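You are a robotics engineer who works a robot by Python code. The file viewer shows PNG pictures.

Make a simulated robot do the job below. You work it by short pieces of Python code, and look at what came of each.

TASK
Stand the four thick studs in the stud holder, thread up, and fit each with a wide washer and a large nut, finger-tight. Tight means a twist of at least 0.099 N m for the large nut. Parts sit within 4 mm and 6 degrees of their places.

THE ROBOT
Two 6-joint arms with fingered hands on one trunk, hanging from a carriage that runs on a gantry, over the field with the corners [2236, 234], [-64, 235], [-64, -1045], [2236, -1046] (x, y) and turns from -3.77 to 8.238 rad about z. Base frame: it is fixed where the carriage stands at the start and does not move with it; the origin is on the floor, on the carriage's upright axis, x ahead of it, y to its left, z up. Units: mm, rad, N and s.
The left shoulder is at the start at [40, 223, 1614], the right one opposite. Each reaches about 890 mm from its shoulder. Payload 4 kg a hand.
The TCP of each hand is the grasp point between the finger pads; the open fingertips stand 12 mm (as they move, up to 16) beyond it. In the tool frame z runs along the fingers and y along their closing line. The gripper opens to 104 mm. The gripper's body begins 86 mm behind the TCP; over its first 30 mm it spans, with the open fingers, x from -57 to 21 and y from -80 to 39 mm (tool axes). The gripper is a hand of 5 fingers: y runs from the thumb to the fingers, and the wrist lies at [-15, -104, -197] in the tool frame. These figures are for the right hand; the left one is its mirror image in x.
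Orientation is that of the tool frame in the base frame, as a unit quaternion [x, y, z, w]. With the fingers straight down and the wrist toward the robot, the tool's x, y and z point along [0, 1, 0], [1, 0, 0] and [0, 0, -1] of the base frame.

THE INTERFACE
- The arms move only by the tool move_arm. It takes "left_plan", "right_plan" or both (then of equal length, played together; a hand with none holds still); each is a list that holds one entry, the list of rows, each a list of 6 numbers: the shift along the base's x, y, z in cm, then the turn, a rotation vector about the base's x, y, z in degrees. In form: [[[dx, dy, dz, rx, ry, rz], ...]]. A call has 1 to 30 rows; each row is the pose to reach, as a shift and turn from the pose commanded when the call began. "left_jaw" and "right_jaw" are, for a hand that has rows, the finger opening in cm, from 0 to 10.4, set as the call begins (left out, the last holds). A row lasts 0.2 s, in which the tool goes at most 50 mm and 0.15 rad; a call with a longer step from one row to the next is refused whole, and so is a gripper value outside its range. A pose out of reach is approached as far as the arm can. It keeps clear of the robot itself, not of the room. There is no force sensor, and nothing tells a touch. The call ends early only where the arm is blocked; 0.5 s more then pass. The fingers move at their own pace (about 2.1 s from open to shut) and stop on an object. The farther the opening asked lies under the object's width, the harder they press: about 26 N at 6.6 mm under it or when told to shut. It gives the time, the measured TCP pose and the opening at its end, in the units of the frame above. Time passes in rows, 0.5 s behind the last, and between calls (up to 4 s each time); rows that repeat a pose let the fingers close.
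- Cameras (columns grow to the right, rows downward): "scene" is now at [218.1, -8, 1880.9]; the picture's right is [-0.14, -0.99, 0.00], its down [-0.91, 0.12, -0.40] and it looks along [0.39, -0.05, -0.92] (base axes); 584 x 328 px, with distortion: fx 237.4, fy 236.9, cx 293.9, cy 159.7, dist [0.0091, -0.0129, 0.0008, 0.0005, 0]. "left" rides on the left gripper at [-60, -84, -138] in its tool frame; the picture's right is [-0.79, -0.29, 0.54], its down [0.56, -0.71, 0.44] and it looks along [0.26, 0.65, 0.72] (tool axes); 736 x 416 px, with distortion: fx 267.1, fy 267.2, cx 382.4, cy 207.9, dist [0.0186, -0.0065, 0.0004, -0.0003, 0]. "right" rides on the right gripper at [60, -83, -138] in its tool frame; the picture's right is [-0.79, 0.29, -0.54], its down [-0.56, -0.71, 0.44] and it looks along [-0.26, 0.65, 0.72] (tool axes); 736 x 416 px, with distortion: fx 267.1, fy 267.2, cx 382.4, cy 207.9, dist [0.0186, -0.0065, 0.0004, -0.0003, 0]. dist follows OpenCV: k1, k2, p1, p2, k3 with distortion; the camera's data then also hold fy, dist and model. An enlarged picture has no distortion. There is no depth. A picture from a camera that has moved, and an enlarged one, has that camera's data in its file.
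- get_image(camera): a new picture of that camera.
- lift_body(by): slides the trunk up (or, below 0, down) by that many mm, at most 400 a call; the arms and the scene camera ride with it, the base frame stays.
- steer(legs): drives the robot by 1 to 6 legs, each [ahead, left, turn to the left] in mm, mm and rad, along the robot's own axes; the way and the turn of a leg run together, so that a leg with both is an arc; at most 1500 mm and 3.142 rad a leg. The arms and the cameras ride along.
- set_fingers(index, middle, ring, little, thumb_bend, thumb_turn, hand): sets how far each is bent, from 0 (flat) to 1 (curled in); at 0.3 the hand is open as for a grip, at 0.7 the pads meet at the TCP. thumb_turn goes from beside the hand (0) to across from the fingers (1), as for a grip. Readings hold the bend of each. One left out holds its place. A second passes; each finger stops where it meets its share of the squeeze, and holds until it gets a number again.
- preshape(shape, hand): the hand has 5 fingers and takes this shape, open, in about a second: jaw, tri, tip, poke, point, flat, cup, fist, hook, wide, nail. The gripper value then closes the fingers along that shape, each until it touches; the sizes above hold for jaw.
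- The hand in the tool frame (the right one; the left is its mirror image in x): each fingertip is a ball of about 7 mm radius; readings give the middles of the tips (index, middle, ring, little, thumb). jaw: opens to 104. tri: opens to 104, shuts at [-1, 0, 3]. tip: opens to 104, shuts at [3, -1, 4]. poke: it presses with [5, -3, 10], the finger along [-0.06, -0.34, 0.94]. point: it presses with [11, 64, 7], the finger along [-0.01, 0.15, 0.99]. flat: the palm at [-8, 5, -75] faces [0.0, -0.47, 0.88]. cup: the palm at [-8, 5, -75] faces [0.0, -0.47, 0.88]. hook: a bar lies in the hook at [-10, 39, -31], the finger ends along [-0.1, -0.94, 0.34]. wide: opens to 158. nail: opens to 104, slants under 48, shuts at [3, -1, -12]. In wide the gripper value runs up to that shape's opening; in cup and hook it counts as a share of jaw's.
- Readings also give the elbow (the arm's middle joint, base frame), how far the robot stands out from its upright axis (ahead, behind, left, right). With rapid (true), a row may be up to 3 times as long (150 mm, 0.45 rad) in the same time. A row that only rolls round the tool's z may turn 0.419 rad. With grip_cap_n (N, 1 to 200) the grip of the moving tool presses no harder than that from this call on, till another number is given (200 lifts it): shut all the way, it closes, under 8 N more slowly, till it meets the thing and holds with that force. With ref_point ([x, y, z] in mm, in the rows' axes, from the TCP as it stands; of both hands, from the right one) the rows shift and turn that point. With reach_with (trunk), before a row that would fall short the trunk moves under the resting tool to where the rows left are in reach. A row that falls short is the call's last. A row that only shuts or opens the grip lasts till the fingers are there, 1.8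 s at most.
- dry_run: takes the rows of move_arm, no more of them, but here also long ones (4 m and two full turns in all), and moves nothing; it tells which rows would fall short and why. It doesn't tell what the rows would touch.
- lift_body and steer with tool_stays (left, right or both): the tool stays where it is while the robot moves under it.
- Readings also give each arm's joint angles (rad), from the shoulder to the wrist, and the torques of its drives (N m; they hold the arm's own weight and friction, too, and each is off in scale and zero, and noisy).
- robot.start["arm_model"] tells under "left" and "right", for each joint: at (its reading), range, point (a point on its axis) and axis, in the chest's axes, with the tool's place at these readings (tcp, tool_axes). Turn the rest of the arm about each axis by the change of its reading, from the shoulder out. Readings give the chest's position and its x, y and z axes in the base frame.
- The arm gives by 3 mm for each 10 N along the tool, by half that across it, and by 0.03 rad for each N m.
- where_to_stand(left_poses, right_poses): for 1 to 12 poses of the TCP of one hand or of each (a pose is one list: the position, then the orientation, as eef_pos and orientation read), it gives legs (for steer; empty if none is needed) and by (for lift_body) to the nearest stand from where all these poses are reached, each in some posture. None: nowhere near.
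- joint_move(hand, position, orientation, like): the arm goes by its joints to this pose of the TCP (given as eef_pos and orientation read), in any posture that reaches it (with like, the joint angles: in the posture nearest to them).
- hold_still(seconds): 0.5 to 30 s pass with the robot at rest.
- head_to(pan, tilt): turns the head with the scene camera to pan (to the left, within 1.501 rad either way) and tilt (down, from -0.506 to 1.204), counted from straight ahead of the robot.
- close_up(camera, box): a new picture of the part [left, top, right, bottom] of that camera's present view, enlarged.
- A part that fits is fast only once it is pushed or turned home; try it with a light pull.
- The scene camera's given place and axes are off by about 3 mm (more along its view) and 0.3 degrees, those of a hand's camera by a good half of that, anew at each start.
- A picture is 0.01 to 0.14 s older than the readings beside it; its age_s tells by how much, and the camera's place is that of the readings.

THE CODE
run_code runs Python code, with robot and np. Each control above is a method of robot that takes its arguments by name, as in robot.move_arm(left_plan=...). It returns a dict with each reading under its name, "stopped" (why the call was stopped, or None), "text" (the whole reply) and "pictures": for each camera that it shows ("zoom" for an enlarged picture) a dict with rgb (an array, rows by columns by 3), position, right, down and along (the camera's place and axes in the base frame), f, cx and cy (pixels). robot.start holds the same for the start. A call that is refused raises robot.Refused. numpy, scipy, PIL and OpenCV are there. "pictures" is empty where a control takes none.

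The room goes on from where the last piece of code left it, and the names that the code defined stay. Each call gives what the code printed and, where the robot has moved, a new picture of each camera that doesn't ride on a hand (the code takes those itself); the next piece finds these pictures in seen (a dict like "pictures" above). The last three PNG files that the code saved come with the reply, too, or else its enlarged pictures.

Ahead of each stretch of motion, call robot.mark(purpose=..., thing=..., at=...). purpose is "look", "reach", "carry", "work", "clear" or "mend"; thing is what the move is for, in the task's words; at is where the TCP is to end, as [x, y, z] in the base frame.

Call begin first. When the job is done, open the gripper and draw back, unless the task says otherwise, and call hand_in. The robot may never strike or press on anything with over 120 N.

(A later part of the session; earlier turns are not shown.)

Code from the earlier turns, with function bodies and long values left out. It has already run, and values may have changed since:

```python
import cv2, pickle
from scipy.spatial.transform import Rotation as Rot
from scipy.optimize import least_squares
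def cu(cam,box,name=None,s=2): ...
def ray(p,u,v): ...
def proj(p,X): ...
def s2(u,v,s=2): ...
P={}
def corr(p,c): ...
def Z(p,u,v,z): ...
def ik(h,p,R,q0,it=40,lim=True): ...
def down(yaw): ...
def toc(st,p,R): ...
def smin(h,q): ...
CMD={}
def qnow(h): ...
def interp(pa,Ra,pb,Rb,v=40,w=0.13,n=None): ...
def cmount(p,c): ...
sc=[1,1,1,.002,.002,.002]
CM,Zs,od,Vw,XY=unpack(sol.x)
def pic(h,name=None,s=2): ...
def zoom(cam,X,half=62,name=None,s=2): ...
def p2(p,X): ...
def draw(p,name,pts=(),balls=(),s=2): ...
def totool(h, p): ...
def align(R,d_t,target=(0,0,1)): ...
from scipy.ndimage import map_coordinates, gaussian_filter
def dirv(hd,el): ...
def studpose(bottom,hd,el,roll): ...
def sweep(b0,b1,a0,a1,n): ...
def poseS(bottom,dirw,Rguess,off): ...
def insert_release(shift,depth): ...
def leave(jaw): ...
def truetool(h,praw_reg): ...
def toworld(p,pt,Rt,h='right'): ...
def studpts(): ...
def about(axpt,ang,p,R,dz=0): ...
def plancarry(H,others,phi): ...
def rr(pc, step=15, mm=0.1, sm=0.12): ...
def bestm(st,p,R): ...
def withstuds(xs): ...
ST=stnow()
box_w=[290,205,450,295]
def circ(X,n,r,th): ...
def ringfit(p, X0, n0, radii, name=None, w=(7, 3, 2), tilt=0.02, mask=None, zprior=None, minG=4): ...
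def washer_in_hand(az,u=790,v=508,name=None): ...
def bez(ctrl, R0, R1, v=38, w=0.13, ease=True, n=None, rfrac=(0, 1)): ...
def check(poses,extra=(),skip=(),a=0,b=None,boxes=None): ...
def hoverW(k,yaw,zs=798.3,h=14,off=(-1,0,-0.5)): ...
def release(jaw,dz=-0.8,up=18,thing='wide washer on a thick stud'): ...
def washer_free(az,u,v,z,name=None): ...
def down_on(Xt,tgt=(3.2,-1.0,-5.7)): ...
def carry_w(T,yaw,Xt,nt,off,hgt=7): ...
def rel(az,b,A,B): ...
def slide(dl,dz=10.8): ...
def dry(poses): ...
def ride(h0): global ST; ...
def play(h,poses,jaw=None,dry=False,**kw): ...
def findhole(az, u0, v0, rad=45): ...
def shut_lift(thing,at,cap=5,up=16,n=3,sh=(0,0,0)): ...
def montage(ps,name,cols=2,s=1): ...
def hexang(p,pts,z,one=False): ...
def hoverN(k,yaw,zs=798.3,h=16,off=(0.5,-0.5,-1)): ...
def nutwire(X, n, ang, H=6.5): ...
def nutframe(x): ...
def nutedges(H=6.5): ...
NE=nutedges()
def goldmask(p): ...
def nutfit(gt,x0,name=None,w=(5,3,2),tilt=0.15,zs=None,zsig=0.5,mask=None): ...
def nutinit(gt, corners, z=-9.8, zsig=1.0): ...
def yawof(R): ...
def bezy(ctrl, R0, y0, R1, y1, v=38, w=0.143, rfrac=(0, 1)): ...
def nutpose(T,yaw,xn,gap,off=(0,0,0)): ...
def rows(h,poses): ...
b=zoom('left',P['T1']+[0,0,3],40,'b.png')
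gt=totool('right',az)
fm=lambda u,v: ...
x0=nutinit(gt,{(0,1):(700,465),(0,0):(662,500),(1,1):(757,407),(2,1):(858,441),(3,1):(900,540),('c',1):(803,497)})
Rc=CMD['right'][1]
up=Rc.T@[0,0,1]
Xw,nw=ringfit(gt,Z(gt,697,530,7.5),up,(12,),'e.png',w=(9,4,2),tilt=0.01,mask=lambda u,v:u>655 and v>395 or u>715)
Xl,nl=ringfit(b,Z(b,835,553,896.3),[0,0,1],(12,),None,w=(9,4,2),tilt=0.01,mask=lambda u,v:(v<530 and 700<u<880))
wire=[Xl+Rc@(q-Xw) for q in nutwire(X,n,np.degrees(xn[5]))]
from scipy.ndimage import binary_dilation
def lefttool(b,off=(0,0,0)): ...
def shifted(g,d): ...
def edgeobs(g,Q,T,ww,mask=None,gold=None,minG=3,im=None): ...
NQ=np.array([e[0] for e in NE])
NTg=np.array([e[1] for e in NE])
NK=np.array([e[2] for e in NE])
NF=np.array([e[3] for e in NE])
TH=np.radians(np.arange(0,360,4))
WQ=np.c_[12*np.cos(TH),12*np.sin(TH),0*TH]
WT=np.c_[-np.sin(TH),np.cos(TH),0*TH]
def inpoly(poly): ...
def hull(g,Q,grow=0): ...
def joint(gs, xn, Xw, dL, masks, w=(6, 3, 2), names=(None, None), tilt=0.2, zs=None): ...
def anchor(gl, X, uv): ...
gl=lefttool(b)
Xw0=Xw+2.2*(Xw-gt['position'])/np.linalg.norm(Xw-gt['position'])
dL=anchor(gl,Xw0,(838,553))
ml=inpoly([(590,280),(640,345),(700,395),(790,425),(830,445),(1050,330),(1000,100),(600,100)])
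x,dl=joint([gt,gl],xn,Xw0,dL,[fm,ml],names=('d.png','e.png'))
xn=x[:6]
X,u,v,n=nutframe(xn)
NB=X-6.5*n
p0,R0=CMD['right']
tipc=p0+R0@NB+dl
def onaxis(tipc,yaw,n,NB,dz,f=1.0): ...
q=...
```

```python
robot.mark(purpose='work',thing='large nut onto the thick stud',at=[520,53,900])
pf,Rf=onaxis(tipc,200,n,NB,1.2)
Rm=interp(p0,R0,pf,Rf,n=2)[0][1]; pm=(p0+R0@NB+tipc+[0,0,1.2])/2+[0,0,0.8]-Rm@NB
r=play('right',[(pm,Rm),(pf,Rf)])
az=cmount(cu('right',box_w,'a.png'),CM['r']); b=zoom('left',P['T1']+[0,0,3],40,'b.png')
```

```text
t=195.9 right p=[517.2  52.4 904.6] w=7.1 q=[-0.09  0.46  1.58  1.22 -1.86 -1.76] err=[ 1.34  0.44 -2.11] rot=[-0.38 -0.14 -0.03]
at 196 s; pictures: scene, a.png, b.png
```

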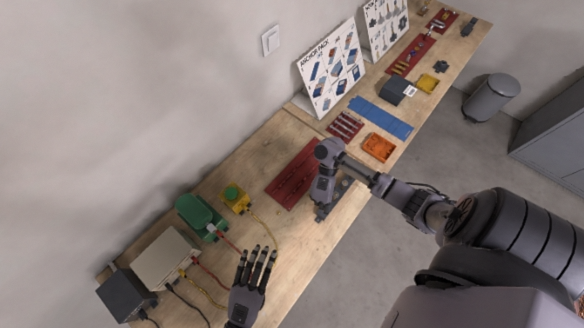

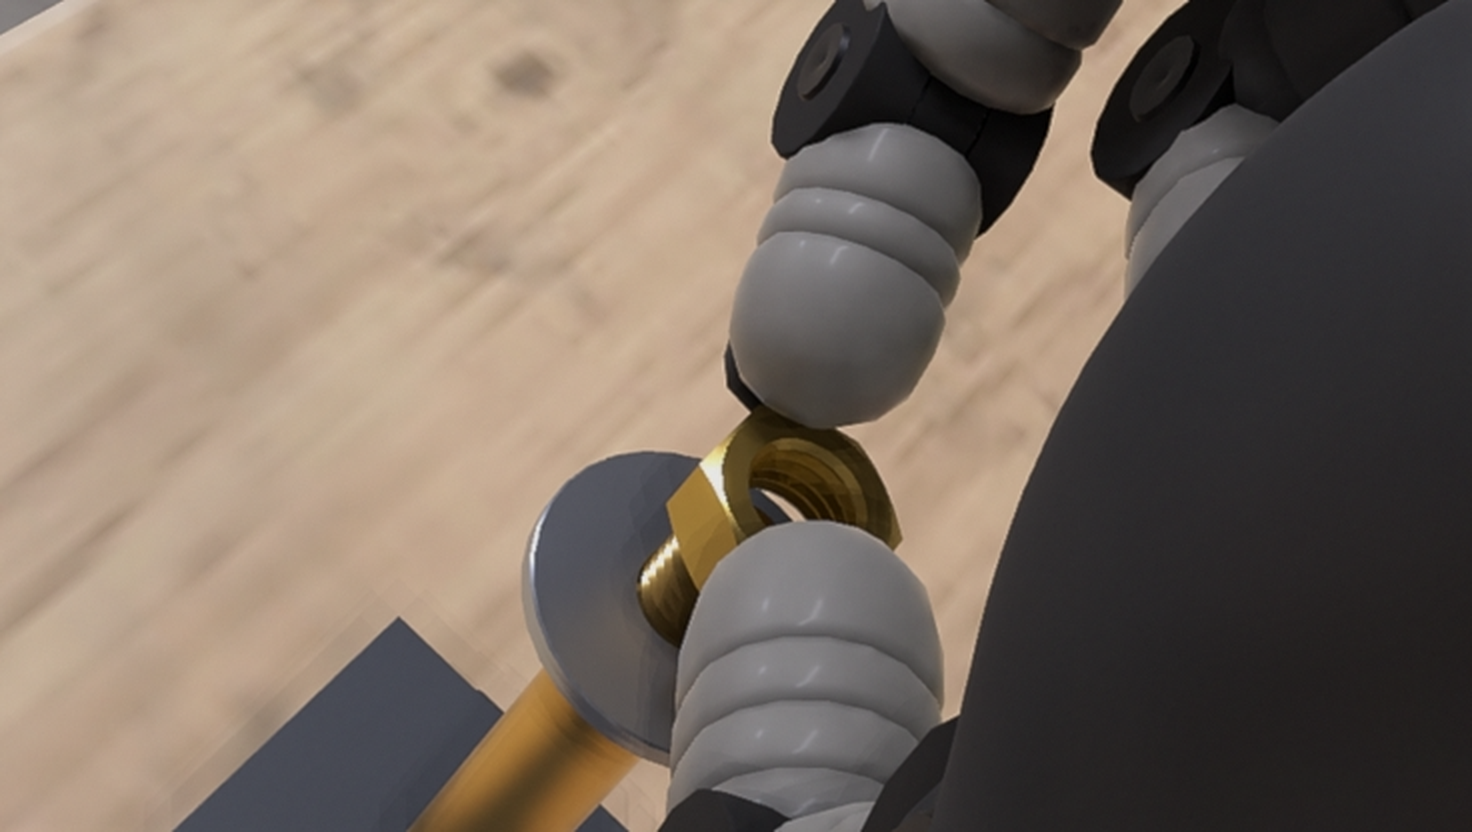

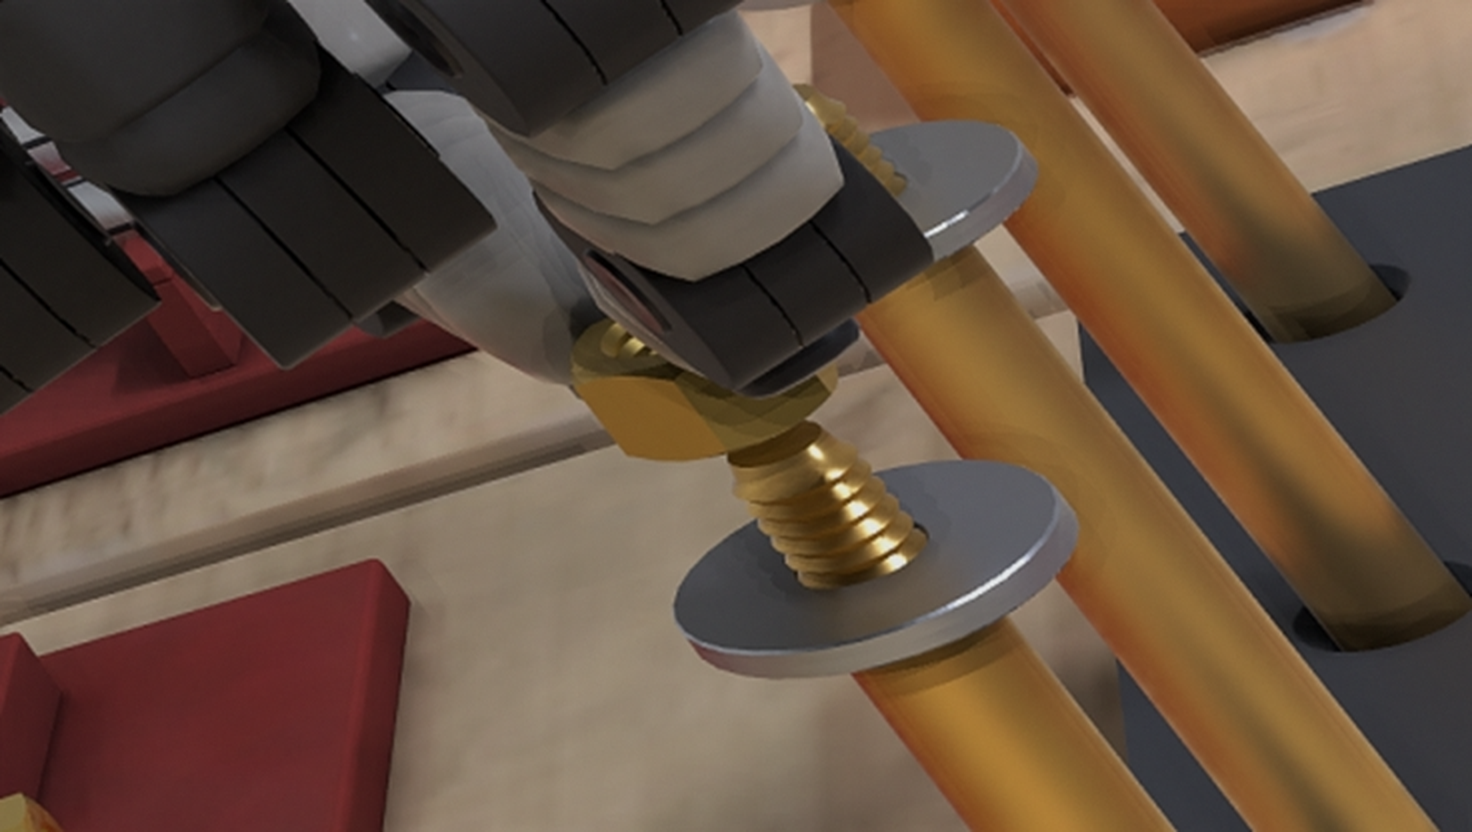

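```python
def gradimg(g,cap=8):
    im=gaussian_filter(g['rgb'].astype(float),(1,1,0)); return np.minimum(np.sqrt(sum(np.hypot(*np.gradient(im[:,:,k]))**2 for k in range(3))),cap)
def findshift(g,Q,rad=40,mask=None,step=2):
    gr=gradimg(g); uv=proj(g,Q)
    if mask: uv=uv[[not mask(*(q*2+0.5)) for q in uv]]
    d=np.arange(-rad,rad+1,step)/2; S=map_coordinates(gr,[uv[None,None,:,1]+d[:,None,None]+0*d[None,:,None],uv[None,None,:,0]+d[None,:,None]+0*d[:,None,None]],order=1).sum(-1)
    j,i=np.unravel_index(S.argmax(),S.shape); return np.array([d[i],d[j]])*2
def slideto(g,X,duv):
    uv=p2(g,X)[0]+duv; o,d=ray(g,*s2(*uv)); return o+d*np.linalg.norm(X-o)
def refit(az,b,x,tipc,fm,ml,names=('d.png','e.png'),nrad=10,**kw):
    p,Rc=CMD['right']; gt=totool('right',az); gl=lefttool(b); xn=x[:6].copy(); X,u,v,n=nutframe(xn)
    vis=(NK!='bot')&(NK!='vert'); xn[:3]=slideto(gt,X,findshift(gt,X+NQ[vis]@np.array([u,v,n]),nrad,fm,1))
    Xw=Rc.T@(tipc-[0,0,8]-p); hn=hull(gt,xn[:3]+NQ@np.array([u,v,n]),6)
    Xw=slideto(gt,Xw,findshift(gt,Xw+WQ@Rc,30,lambda u,v:hn(u,v) or fm(u,v)))
    uv=p2(gl,Xw)[0]+findshift(gl,Xw+WQ@Rc,90,None,3); dL=anchor(gl,Xw,uv)
    return joint([gt,gl],xn,Xw,dL,[fm,ml],names=names,**kw)
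fm=lambda u,v:np.hypot((u-810)/135,(v-648)/128)<1.04 or np.hypot((u-838)/108,(v-324)/104)<1.03 or (v>650 and u>665)
ml=inpoly([(590,290),(650,350),(740,398),(790,400),(865,345),(940,250),(700,100),(500,150)])
x,dl=refit(az,b,x,tipc,fm,ml)
```

```text
nut [ 3.14 -1.06 -7.91] tilt [ 8.4 11.7] corner -9.1 | washer [ 1.65 -3.38  7.56] dL [ 0.5  11.98 -2.4 ] n [115, 39, 59, 64] res 0.28
  world: tip - nut bottom [-0.28 -0.95 -1.19]  nut tilt [-1.4 -0.2]
at 196 s; pictures: d.png, e.png
```

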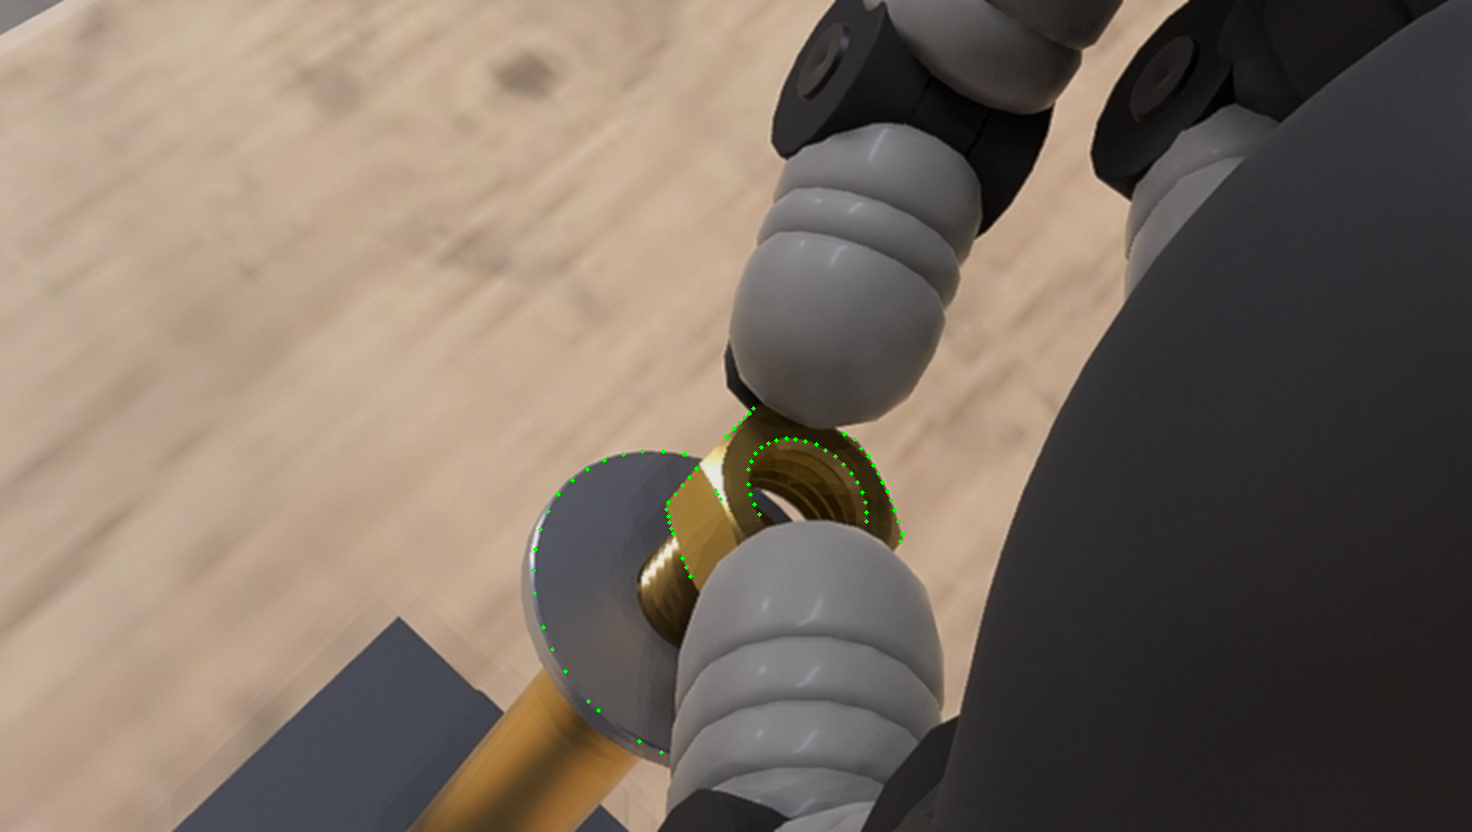

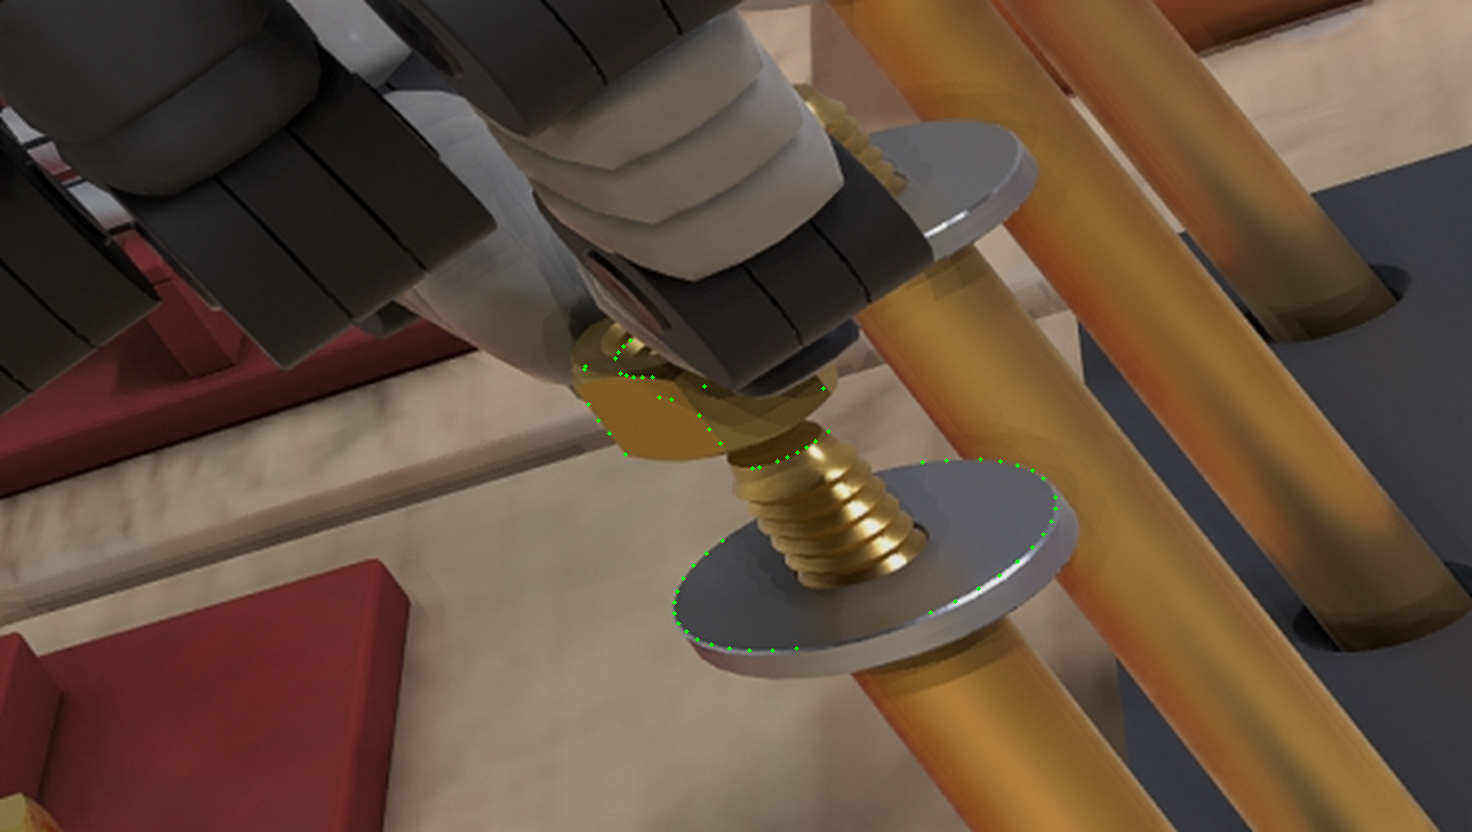

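```python
def visible(g,xn):
    X,u,v,n=nutframe(xn); B=np.array([u,v,n]); cam=B@(g['position']-X); cam/=np.linalg.norm(cam); fc=NF@cam
    return (X+NQ@B)[~(((NK=='bot')&(fc<0.08))|((NK=='vert')&(fc<-0.15)))]
def refit(az,b,x,tipc,fm,ml,names=('d.png','e.png'),nrad=10,**kw):
    p,Rc=CMD['right']; gt=totool('right',az); gl=lefttool(b); xn=x[:6].copy(); X,u,v,n=nutframe(xn)
    xn[:3]=slideto(gt,X,findshift(gt,visible(gt,xn),nrad,fm,1))
    Xw=Rc.T@(tipc-[0,0,8]-p); hn=hull(gt,xn[:3]+NQ@np.array([u,v,n]),6)
    Xw=slideto(gt,Xw,findshift(gt,Xw+WQ@Rc,30,lambda u,v:hn(u,v) or fm(u,v)))
    uv=p2(gl,Xw)[0]+findshift(gl,Xw+WQ@Rc,90,None,2); e=(Xw-gt['position']); e/=np.linalg.norm(e); gr=gradimg(gl,5)*binary_dilation(goldmask(gl),iterations=2); sc_=[]
    for dd in np.arange(-3.5,3.6,0.25):
        g=shifted(gl,anchor(gl,Xw+dd*e,uv)); Q=visible(g,xn); q=proj(g,Q); q=q[[not (ml and ml(*(w*2+0.5))) for w in q]]
        sc_.append((max(map_coordinates(gr,[q[:,1],q[:,0]+du],order=1).mean() for du in(-2,-1,0,1,2)),dd))
    dd=max(sc_)[1]; print('depth',dd,[round(s[0],1) for s in sc_[::2]]); Xw=Xw+dd*e
    return joint([gt,gl],xn,Xw,anchor(gl,Xw,uv),[fm,ml],names=names,w=(3.5,2.5,2),**kw)
x,dl=refit(az,b,x,tipc,fm,ml)
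```

```text
depth 1.0 [np.float64(1.9), np.float64(1.8), np.float64(1.9), np.float64(2.1), np.float64(2.2), np.float64(2.5), np.float64(2.7), np.float64(2.5), np.float64(2.4), np.float64(3.5), np.float64(2.2), np.float64(2.1), np.float64(2.2), np.float64(1.6), np.float64(1.3)]
nut [ 3.13 -1.06 -7.88] tilt [ 8.4 11.2] corner -9.0 | washer [ 1.39 -2.8   8.77] dL [ 0.25 11.89 -1.05] n [117, 40, 118, 65] res 0.24
  world: tip - nut bottom [-0.99 -1.12 -2.27]  nut tilt [-0.9 -0.1]
at 196 s; pictures: d.png, e.png
```

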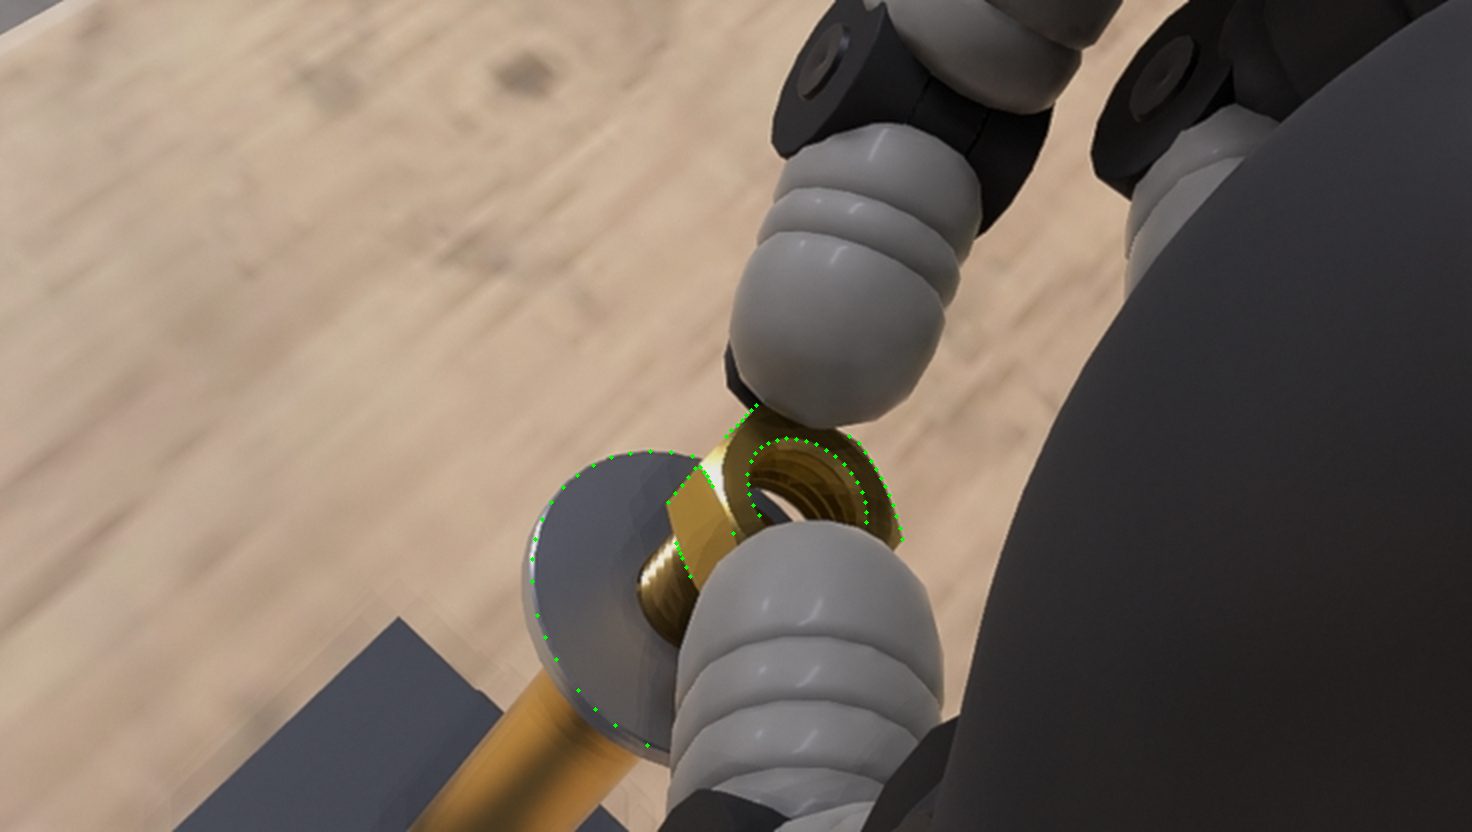

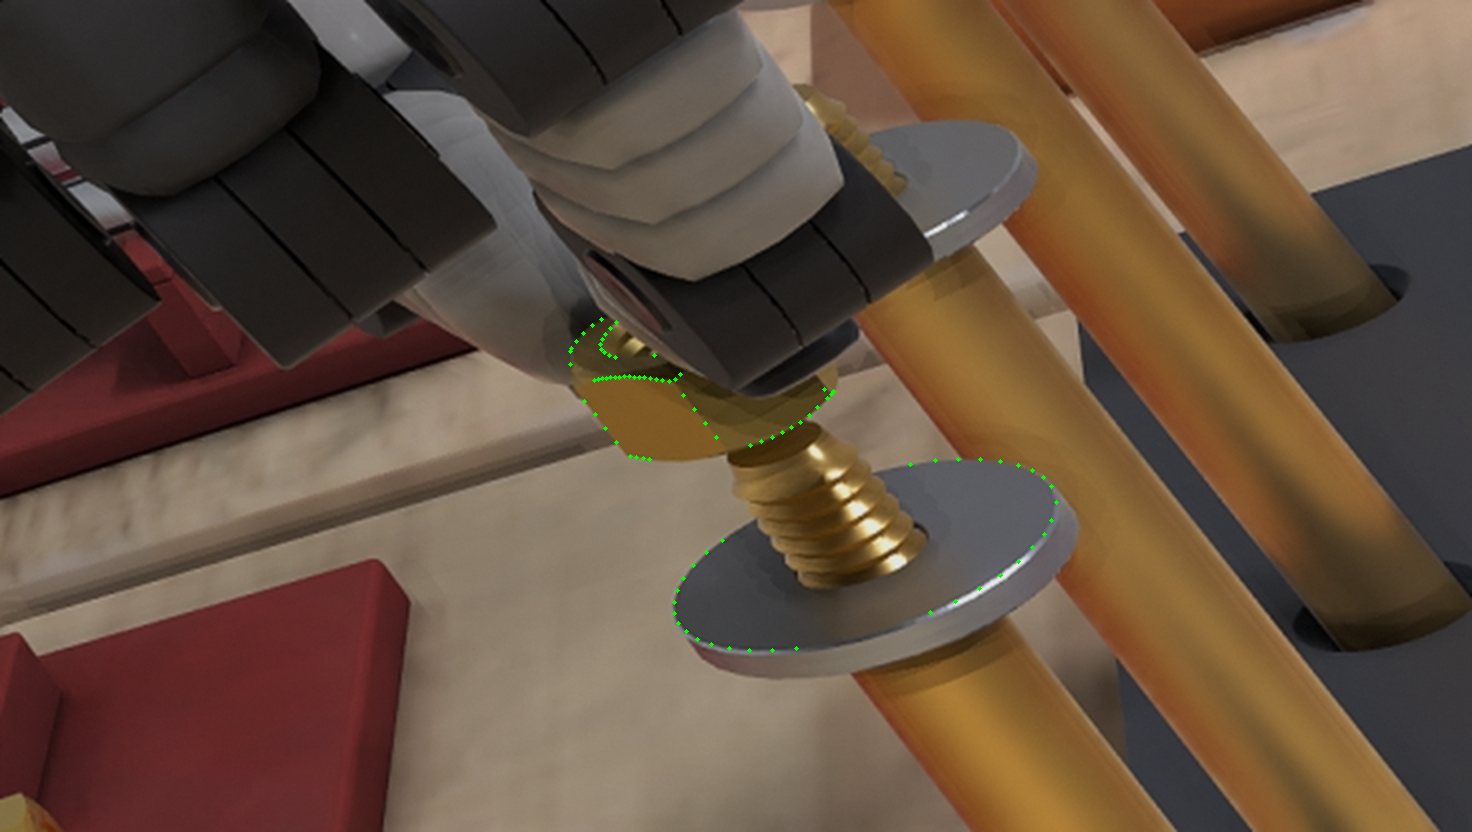

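```python
xn=x[:6]; X,u,v,n=nutframe(xn); NB=X-6.5*n
p0,R0=CMD['right']; tipc=p0+R0@NB+dl; print(tipc-P['T1'])
r=play('right',[onaxis(tipc,199,n,NB,0.8),onaxis(tipc,197,n,NB,-1.7)])
az=cmount(cu('right',box_w,'a.png'),CM['r']); b=zoom('left',P['T1']+[0,0,3],40,'b.png')
x,dl=refit(az,b,x,tipc,fm,ml)
```

```text
[-4.55 -2.79  1.69]
t=196.6 right p=[515.5  51.9 903.2] w=7.4 q=[-0.11  0.48  1.57  1.26 -1.81 -1.74] err=[0.6  0.89 0.41] rot=[-0.28  0.11  0.38]
depth 0.5 [np.float64(1.6), np.float64(1.4), np.float64(1.5), np.float64(1.7), np.float64(2.0), np.float64(1.9), np.float64(2.0), np.float64(2.1), np.float64(2.8), np.float64(1.9), np.float64(1.4), np.float64(1.6), np.float64(1.2), np.float64(1.0), np.float64(0.9)]
nut [ 2.81 -0.6  -7.66] tilt [ 8.3 11. ] corner -8.9 | washer [ 0.53 -3.5   5.69] dL [1.77 5.37 1.64] n [119, 26, 115, 57] res 0.21
  world: tip - nut bottom [0.19 0.4  0.65]  nut tilt [0.1 0.1]
at 197 s; pictures: scene, b.png, d.png, e.png
```

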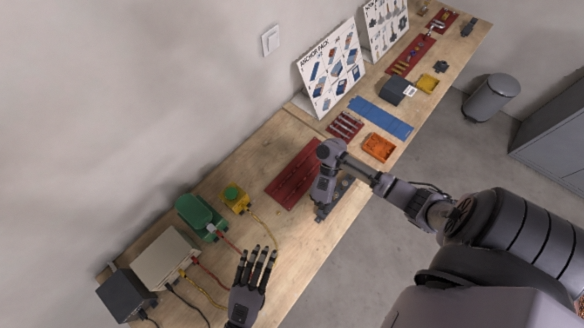

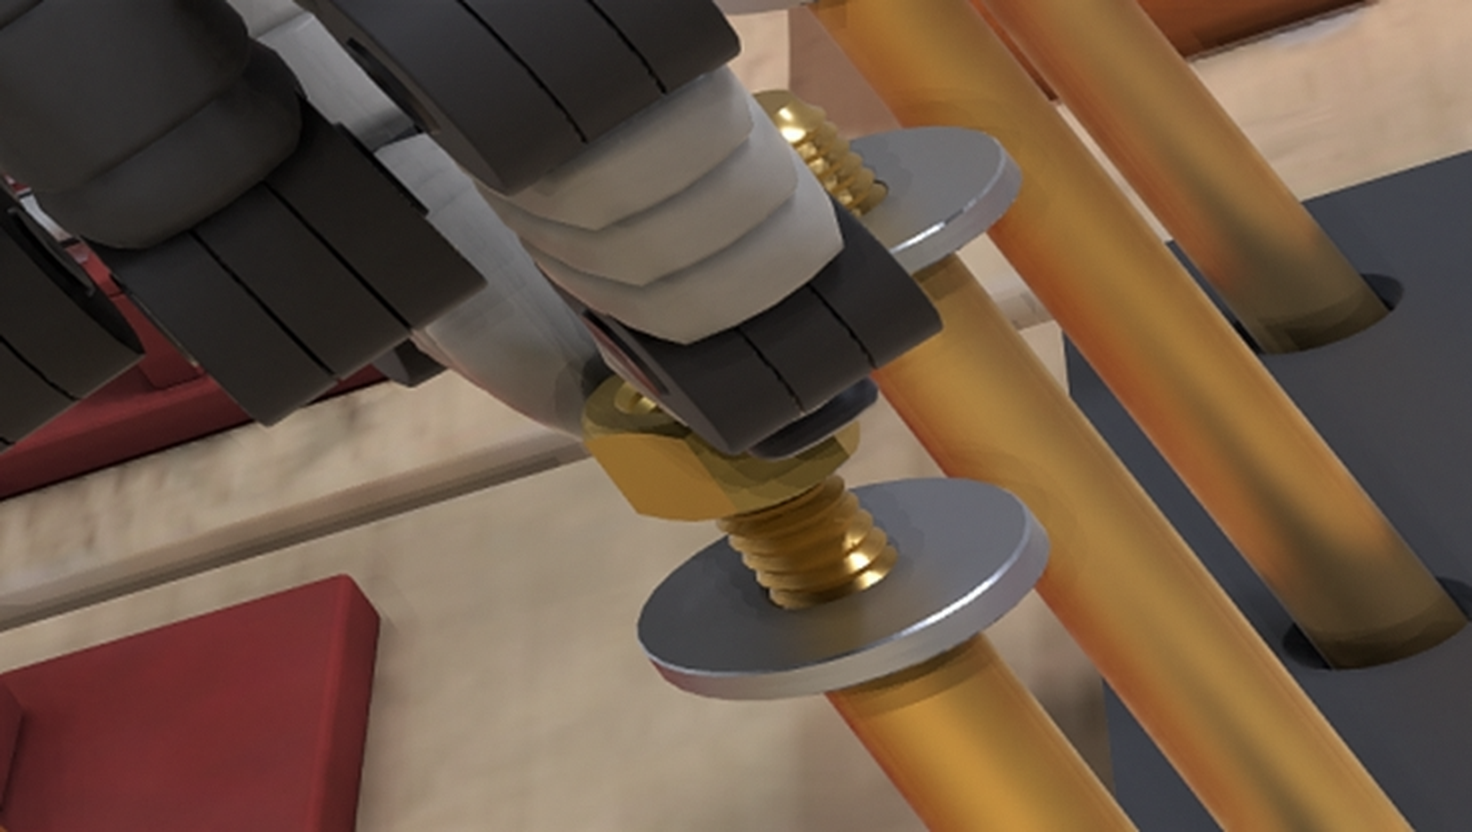

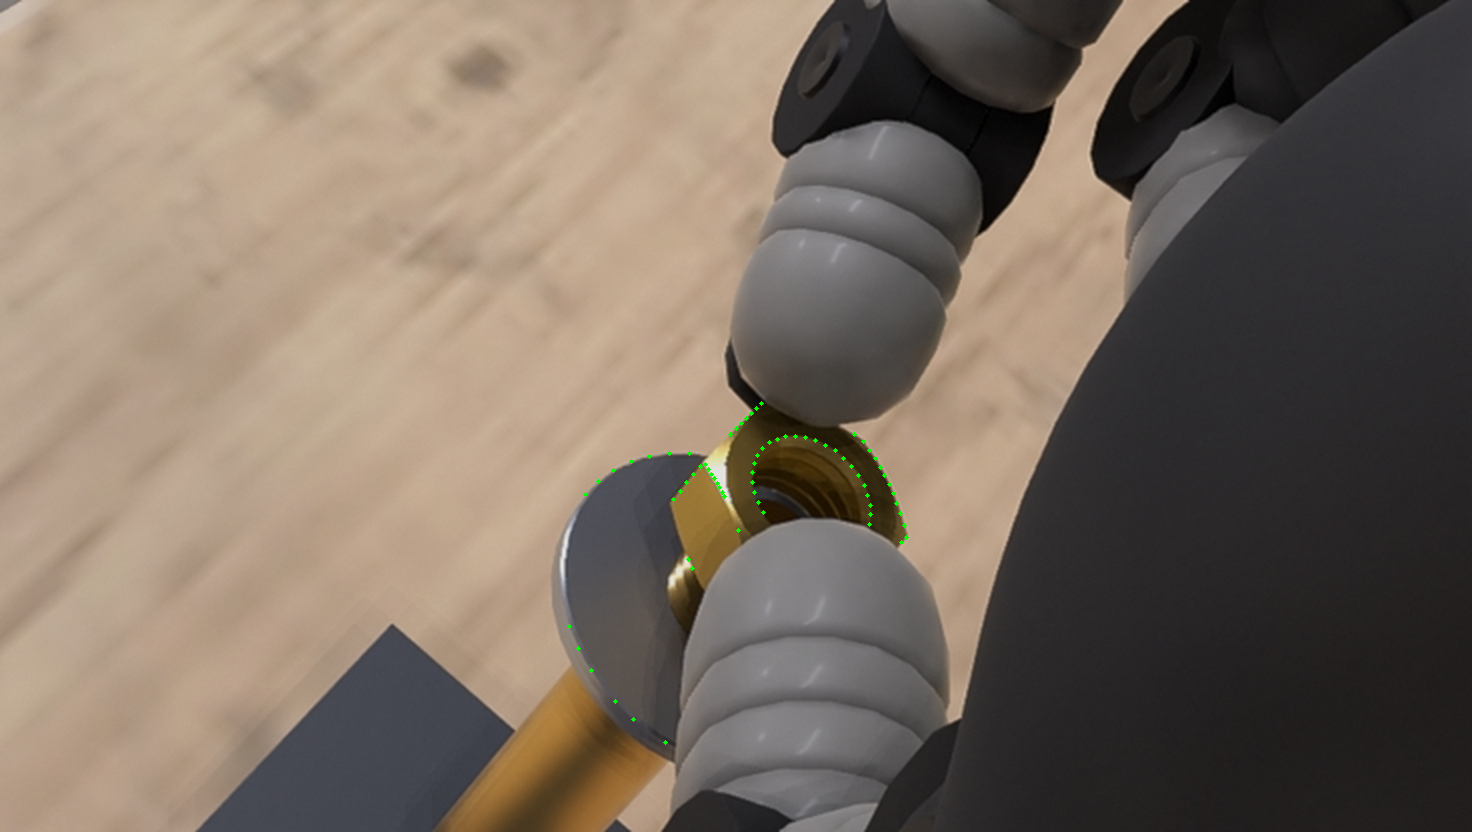

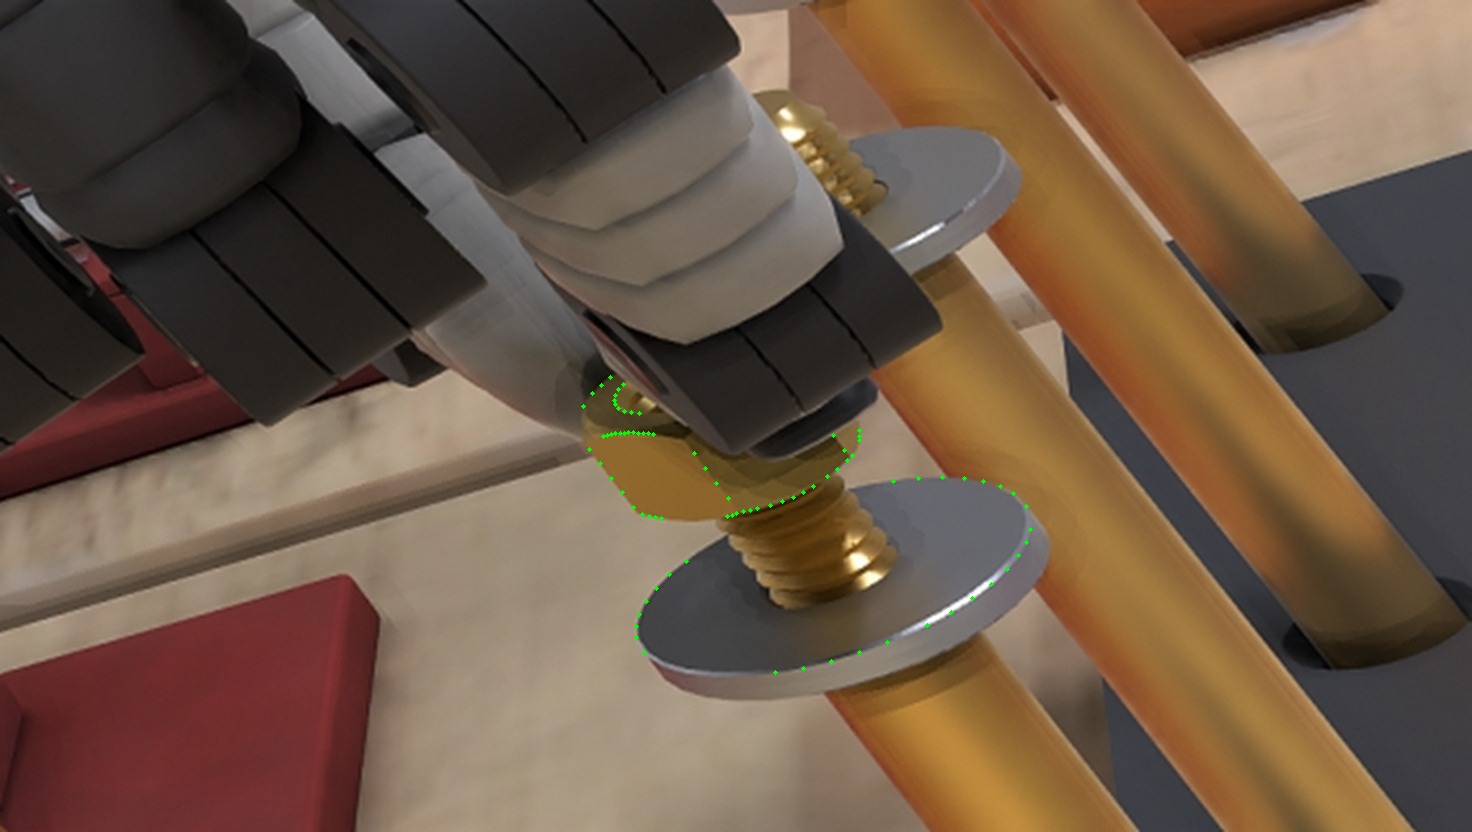

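```python
def segpts(a_,b_,n):
    a_=np.array(a_,float); b_=np.array(b_,float); s=np.linspace(0.03,0.97,n)[:,None]; return a_+(b_-a_)*s, np.tile(b_-a_,(n,1))
EW=[segpts(P['cNL'],P['cFL'],90),segpts(P['cNR'],P['cFR'],90),segpts(P['cNR'],P['cNL'],25),segpts(P['cFR'],P['cFL'],25),
    segpts(P['pNL'],P['pFL'],40),segpts(P['pNR'],P['pNL'],25),segpts(P['pFR'],P['pFL'],25)]
for k in('H1','H2','H3','H4'): EW.append((P[k]+WQ[::3]*6.75/12,WT[::3]))
EQ=np.concatenate([e[0] for e in EW]); ET=np.concatenate([e[1] for e in EW])
handmask=inpoly([(745,430),(790,330),(880,255),(970,250),(1472,370),(1472,832),(1230,832),(1080,710),(990,610),(910,670),(880,720),(700,680),(700,620),(720,545),(735,480)])
def occluded(g,Q):
    # hidden behind a stud, washer or nut
    o=g['position']; D=Q-o; occ=np.zeros(len(Q),bool)
    for k in('T1','T2','T3','T4'):
        for z,r_ in [(z,6.5) for z in np.arange(836,894,2)]+[(895,14),(900,9.5),(905,9.5),(910,9.5)]:
            t=(z-o[2])/D[:,2]; X=o+D*t[:,None]; occ|=(t>0)&(t<1)&(np.hypot(*(X[:,:2]-P[k][:2]).T)<r_)
    return occ
def autoreg(a,off=(0,0,0),name=None):
    p,R=CMD['right']; g=toworld(a,p+np.array(off),R); im=gaussian_filter(a['rgb'].astype(float),(0.6,0.6,0)); c_=np.zeros(6)
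    front=((EQ-g['position'])@g['along']>40)&~occluded(g,EQ); uv=proj(g,EQ); d=(EQ-g['position']); front&=(d@g['along']/np.linalg.norm(d,axis=1)>0.5)&(uv.min(1)>8)&(uv[:,0]<728)&(uv[:,1]<408)
    Q,T=EQ[front],ET[front]
    for ww in (6,3,2):
        ok,O,N=edgeobs(corr(g,c_),Q,T,ww,handmask,None,4,im=im)
        f=lambda c_:np.r_[np.sum((proj(corr(g,c_),Q[ok])-O[ok])*N[ok],1),np.repeat(c_[:3]/3*0.3,2),np.repeat(c_[3:]/0.004*0.3,6)]
        s=least_squares(f,c_,loss='cauchy',f_scale=0.5,x_scale=sc); c_=s.x
    gr=corr(g,c_); pt,Rt=truetool('right',gr)
    if name: draw(gr,name,pts=Q[ok])
    print('true-cmd',(pt-p).round(2),'rot',np.degrees(Rot.from_matrix(Rt@R.T).as_rotvec()).round(2),'n',ok.sum(),'res',np.median(np.abs(s.fun)).round(2))
    return pt-p,gr
a=pic('right'); e_,gr=autoreg(a,(3,2,-1.5),'d.png')
```

```text
true-cmd [ 4.58  3.28 -1.55] rot [-0.28 -0.1   0.28] n 113 res 0.17
at 197 s; pictures: d.png
```

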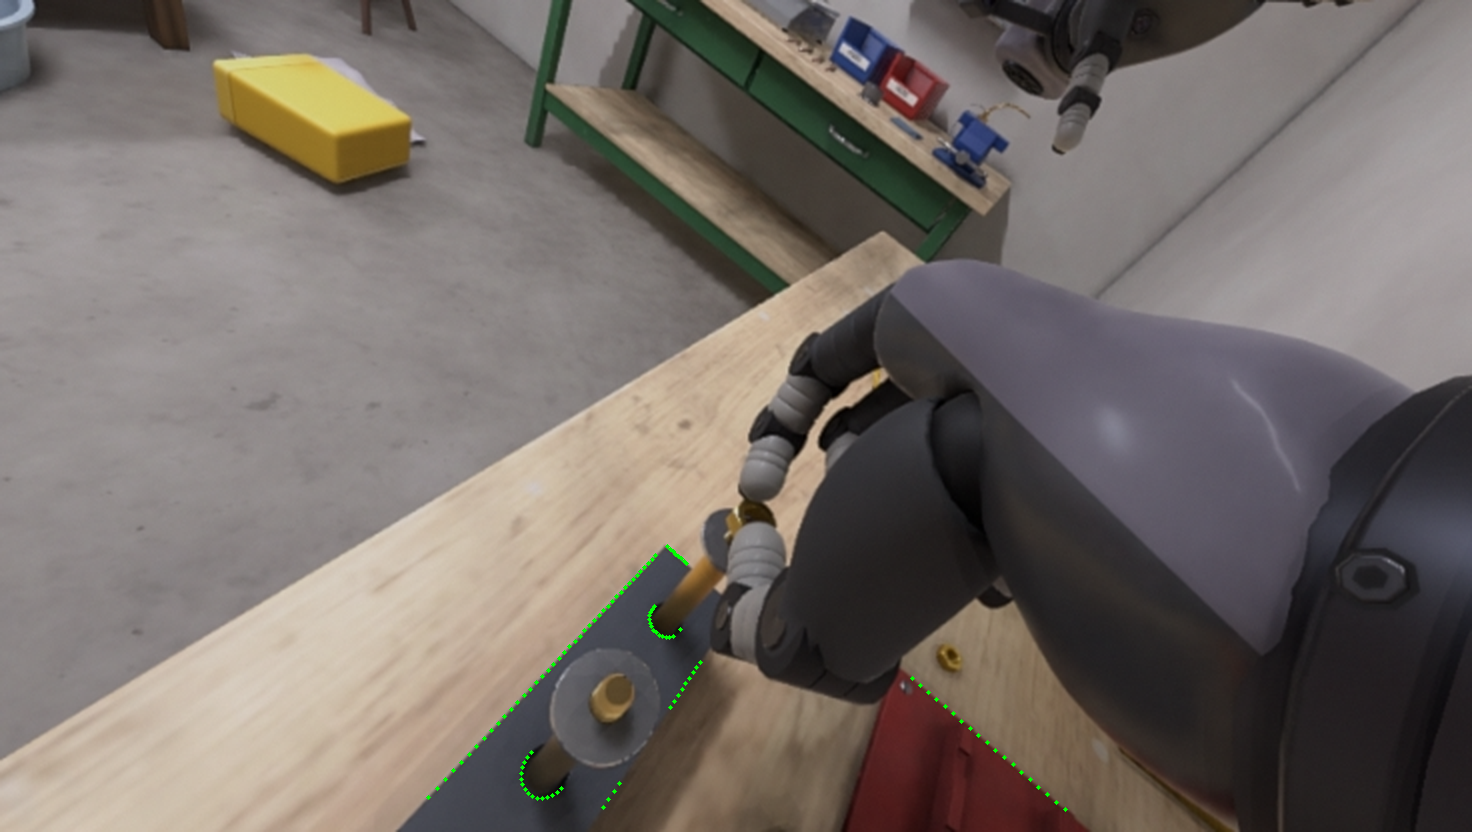

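```python
ERR=[(197,*e_)]
def look(names=('d.png','e.png'),T='T1',off=None):
    global az,b,a,x,dl,e_
    a=pic('right'); e_,_=autoreg(a,e_ if off is None else off)
    az=cmount(cu('right',box_w),CM['r']); b=zoom('left',P[T]+[0,0,3],40)
    x,dl=refit(az,b,x,P[T]-e_,fm,None,names=names)
    p,R=CMD['right']; X,u,v,n=nutframe(x); print('  nut bottom true',p+e_+R@(X-6.5*n)-P[T],' washer',p+e_+R@x[6:9]-P[T]+[0,0,8])
poses=[onaxis(tipc+np.array([0.6,0.9,0])*k/6,197-8*k,n,NB,-1.7-0.4*k/6) for k in range(1,7)]
r=play('right',poses); look(); ERR.append((149,*e_))
```

```text
t=198.3 right p=[519.3  54.  903.2] w=7.4 q=[-0.49  0.7   1.79  1.55 -0.94 -1.24] err=[1.94 0.21 0.81] rot=[-0.02  0.59  0.07]
true-cmd [4.84 0.46 0.12] rot [-0.5   0.1  -0.01] n 98 res 0.18
depth -1.25 [np.float64(1.3), np.float64(1.3), np.float64(1.5), np.float64(1.5), np.float64(1.7), np.float64(1.8), np.float64(1.2), np.float64(1.1), np.float64(1.2), np.float64(1.1), np.float64(0.9), np.float64(0.8), np.float64(0.6), np.float64(0.5), np.float64(0.4)]
nut [ 2.75 -0.59 -7.66] tilt [ 9.  10.5] corner -9.7 | washer [ 0.39 -3.49  5.57] dL [4.44 5.18 1.5 ] n [124, 38, 95, 70] res 0.2
  world: tip - nut bottom [0.5  0.1  0.76]  nut tilt [ 0.3 -0.8]
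  nut bottom true [ 0.6  -0.78 -0.47]  washer [ 1.11 -0.68  0.29]
at 198 s; pictures: scene, d.png, e.png
```

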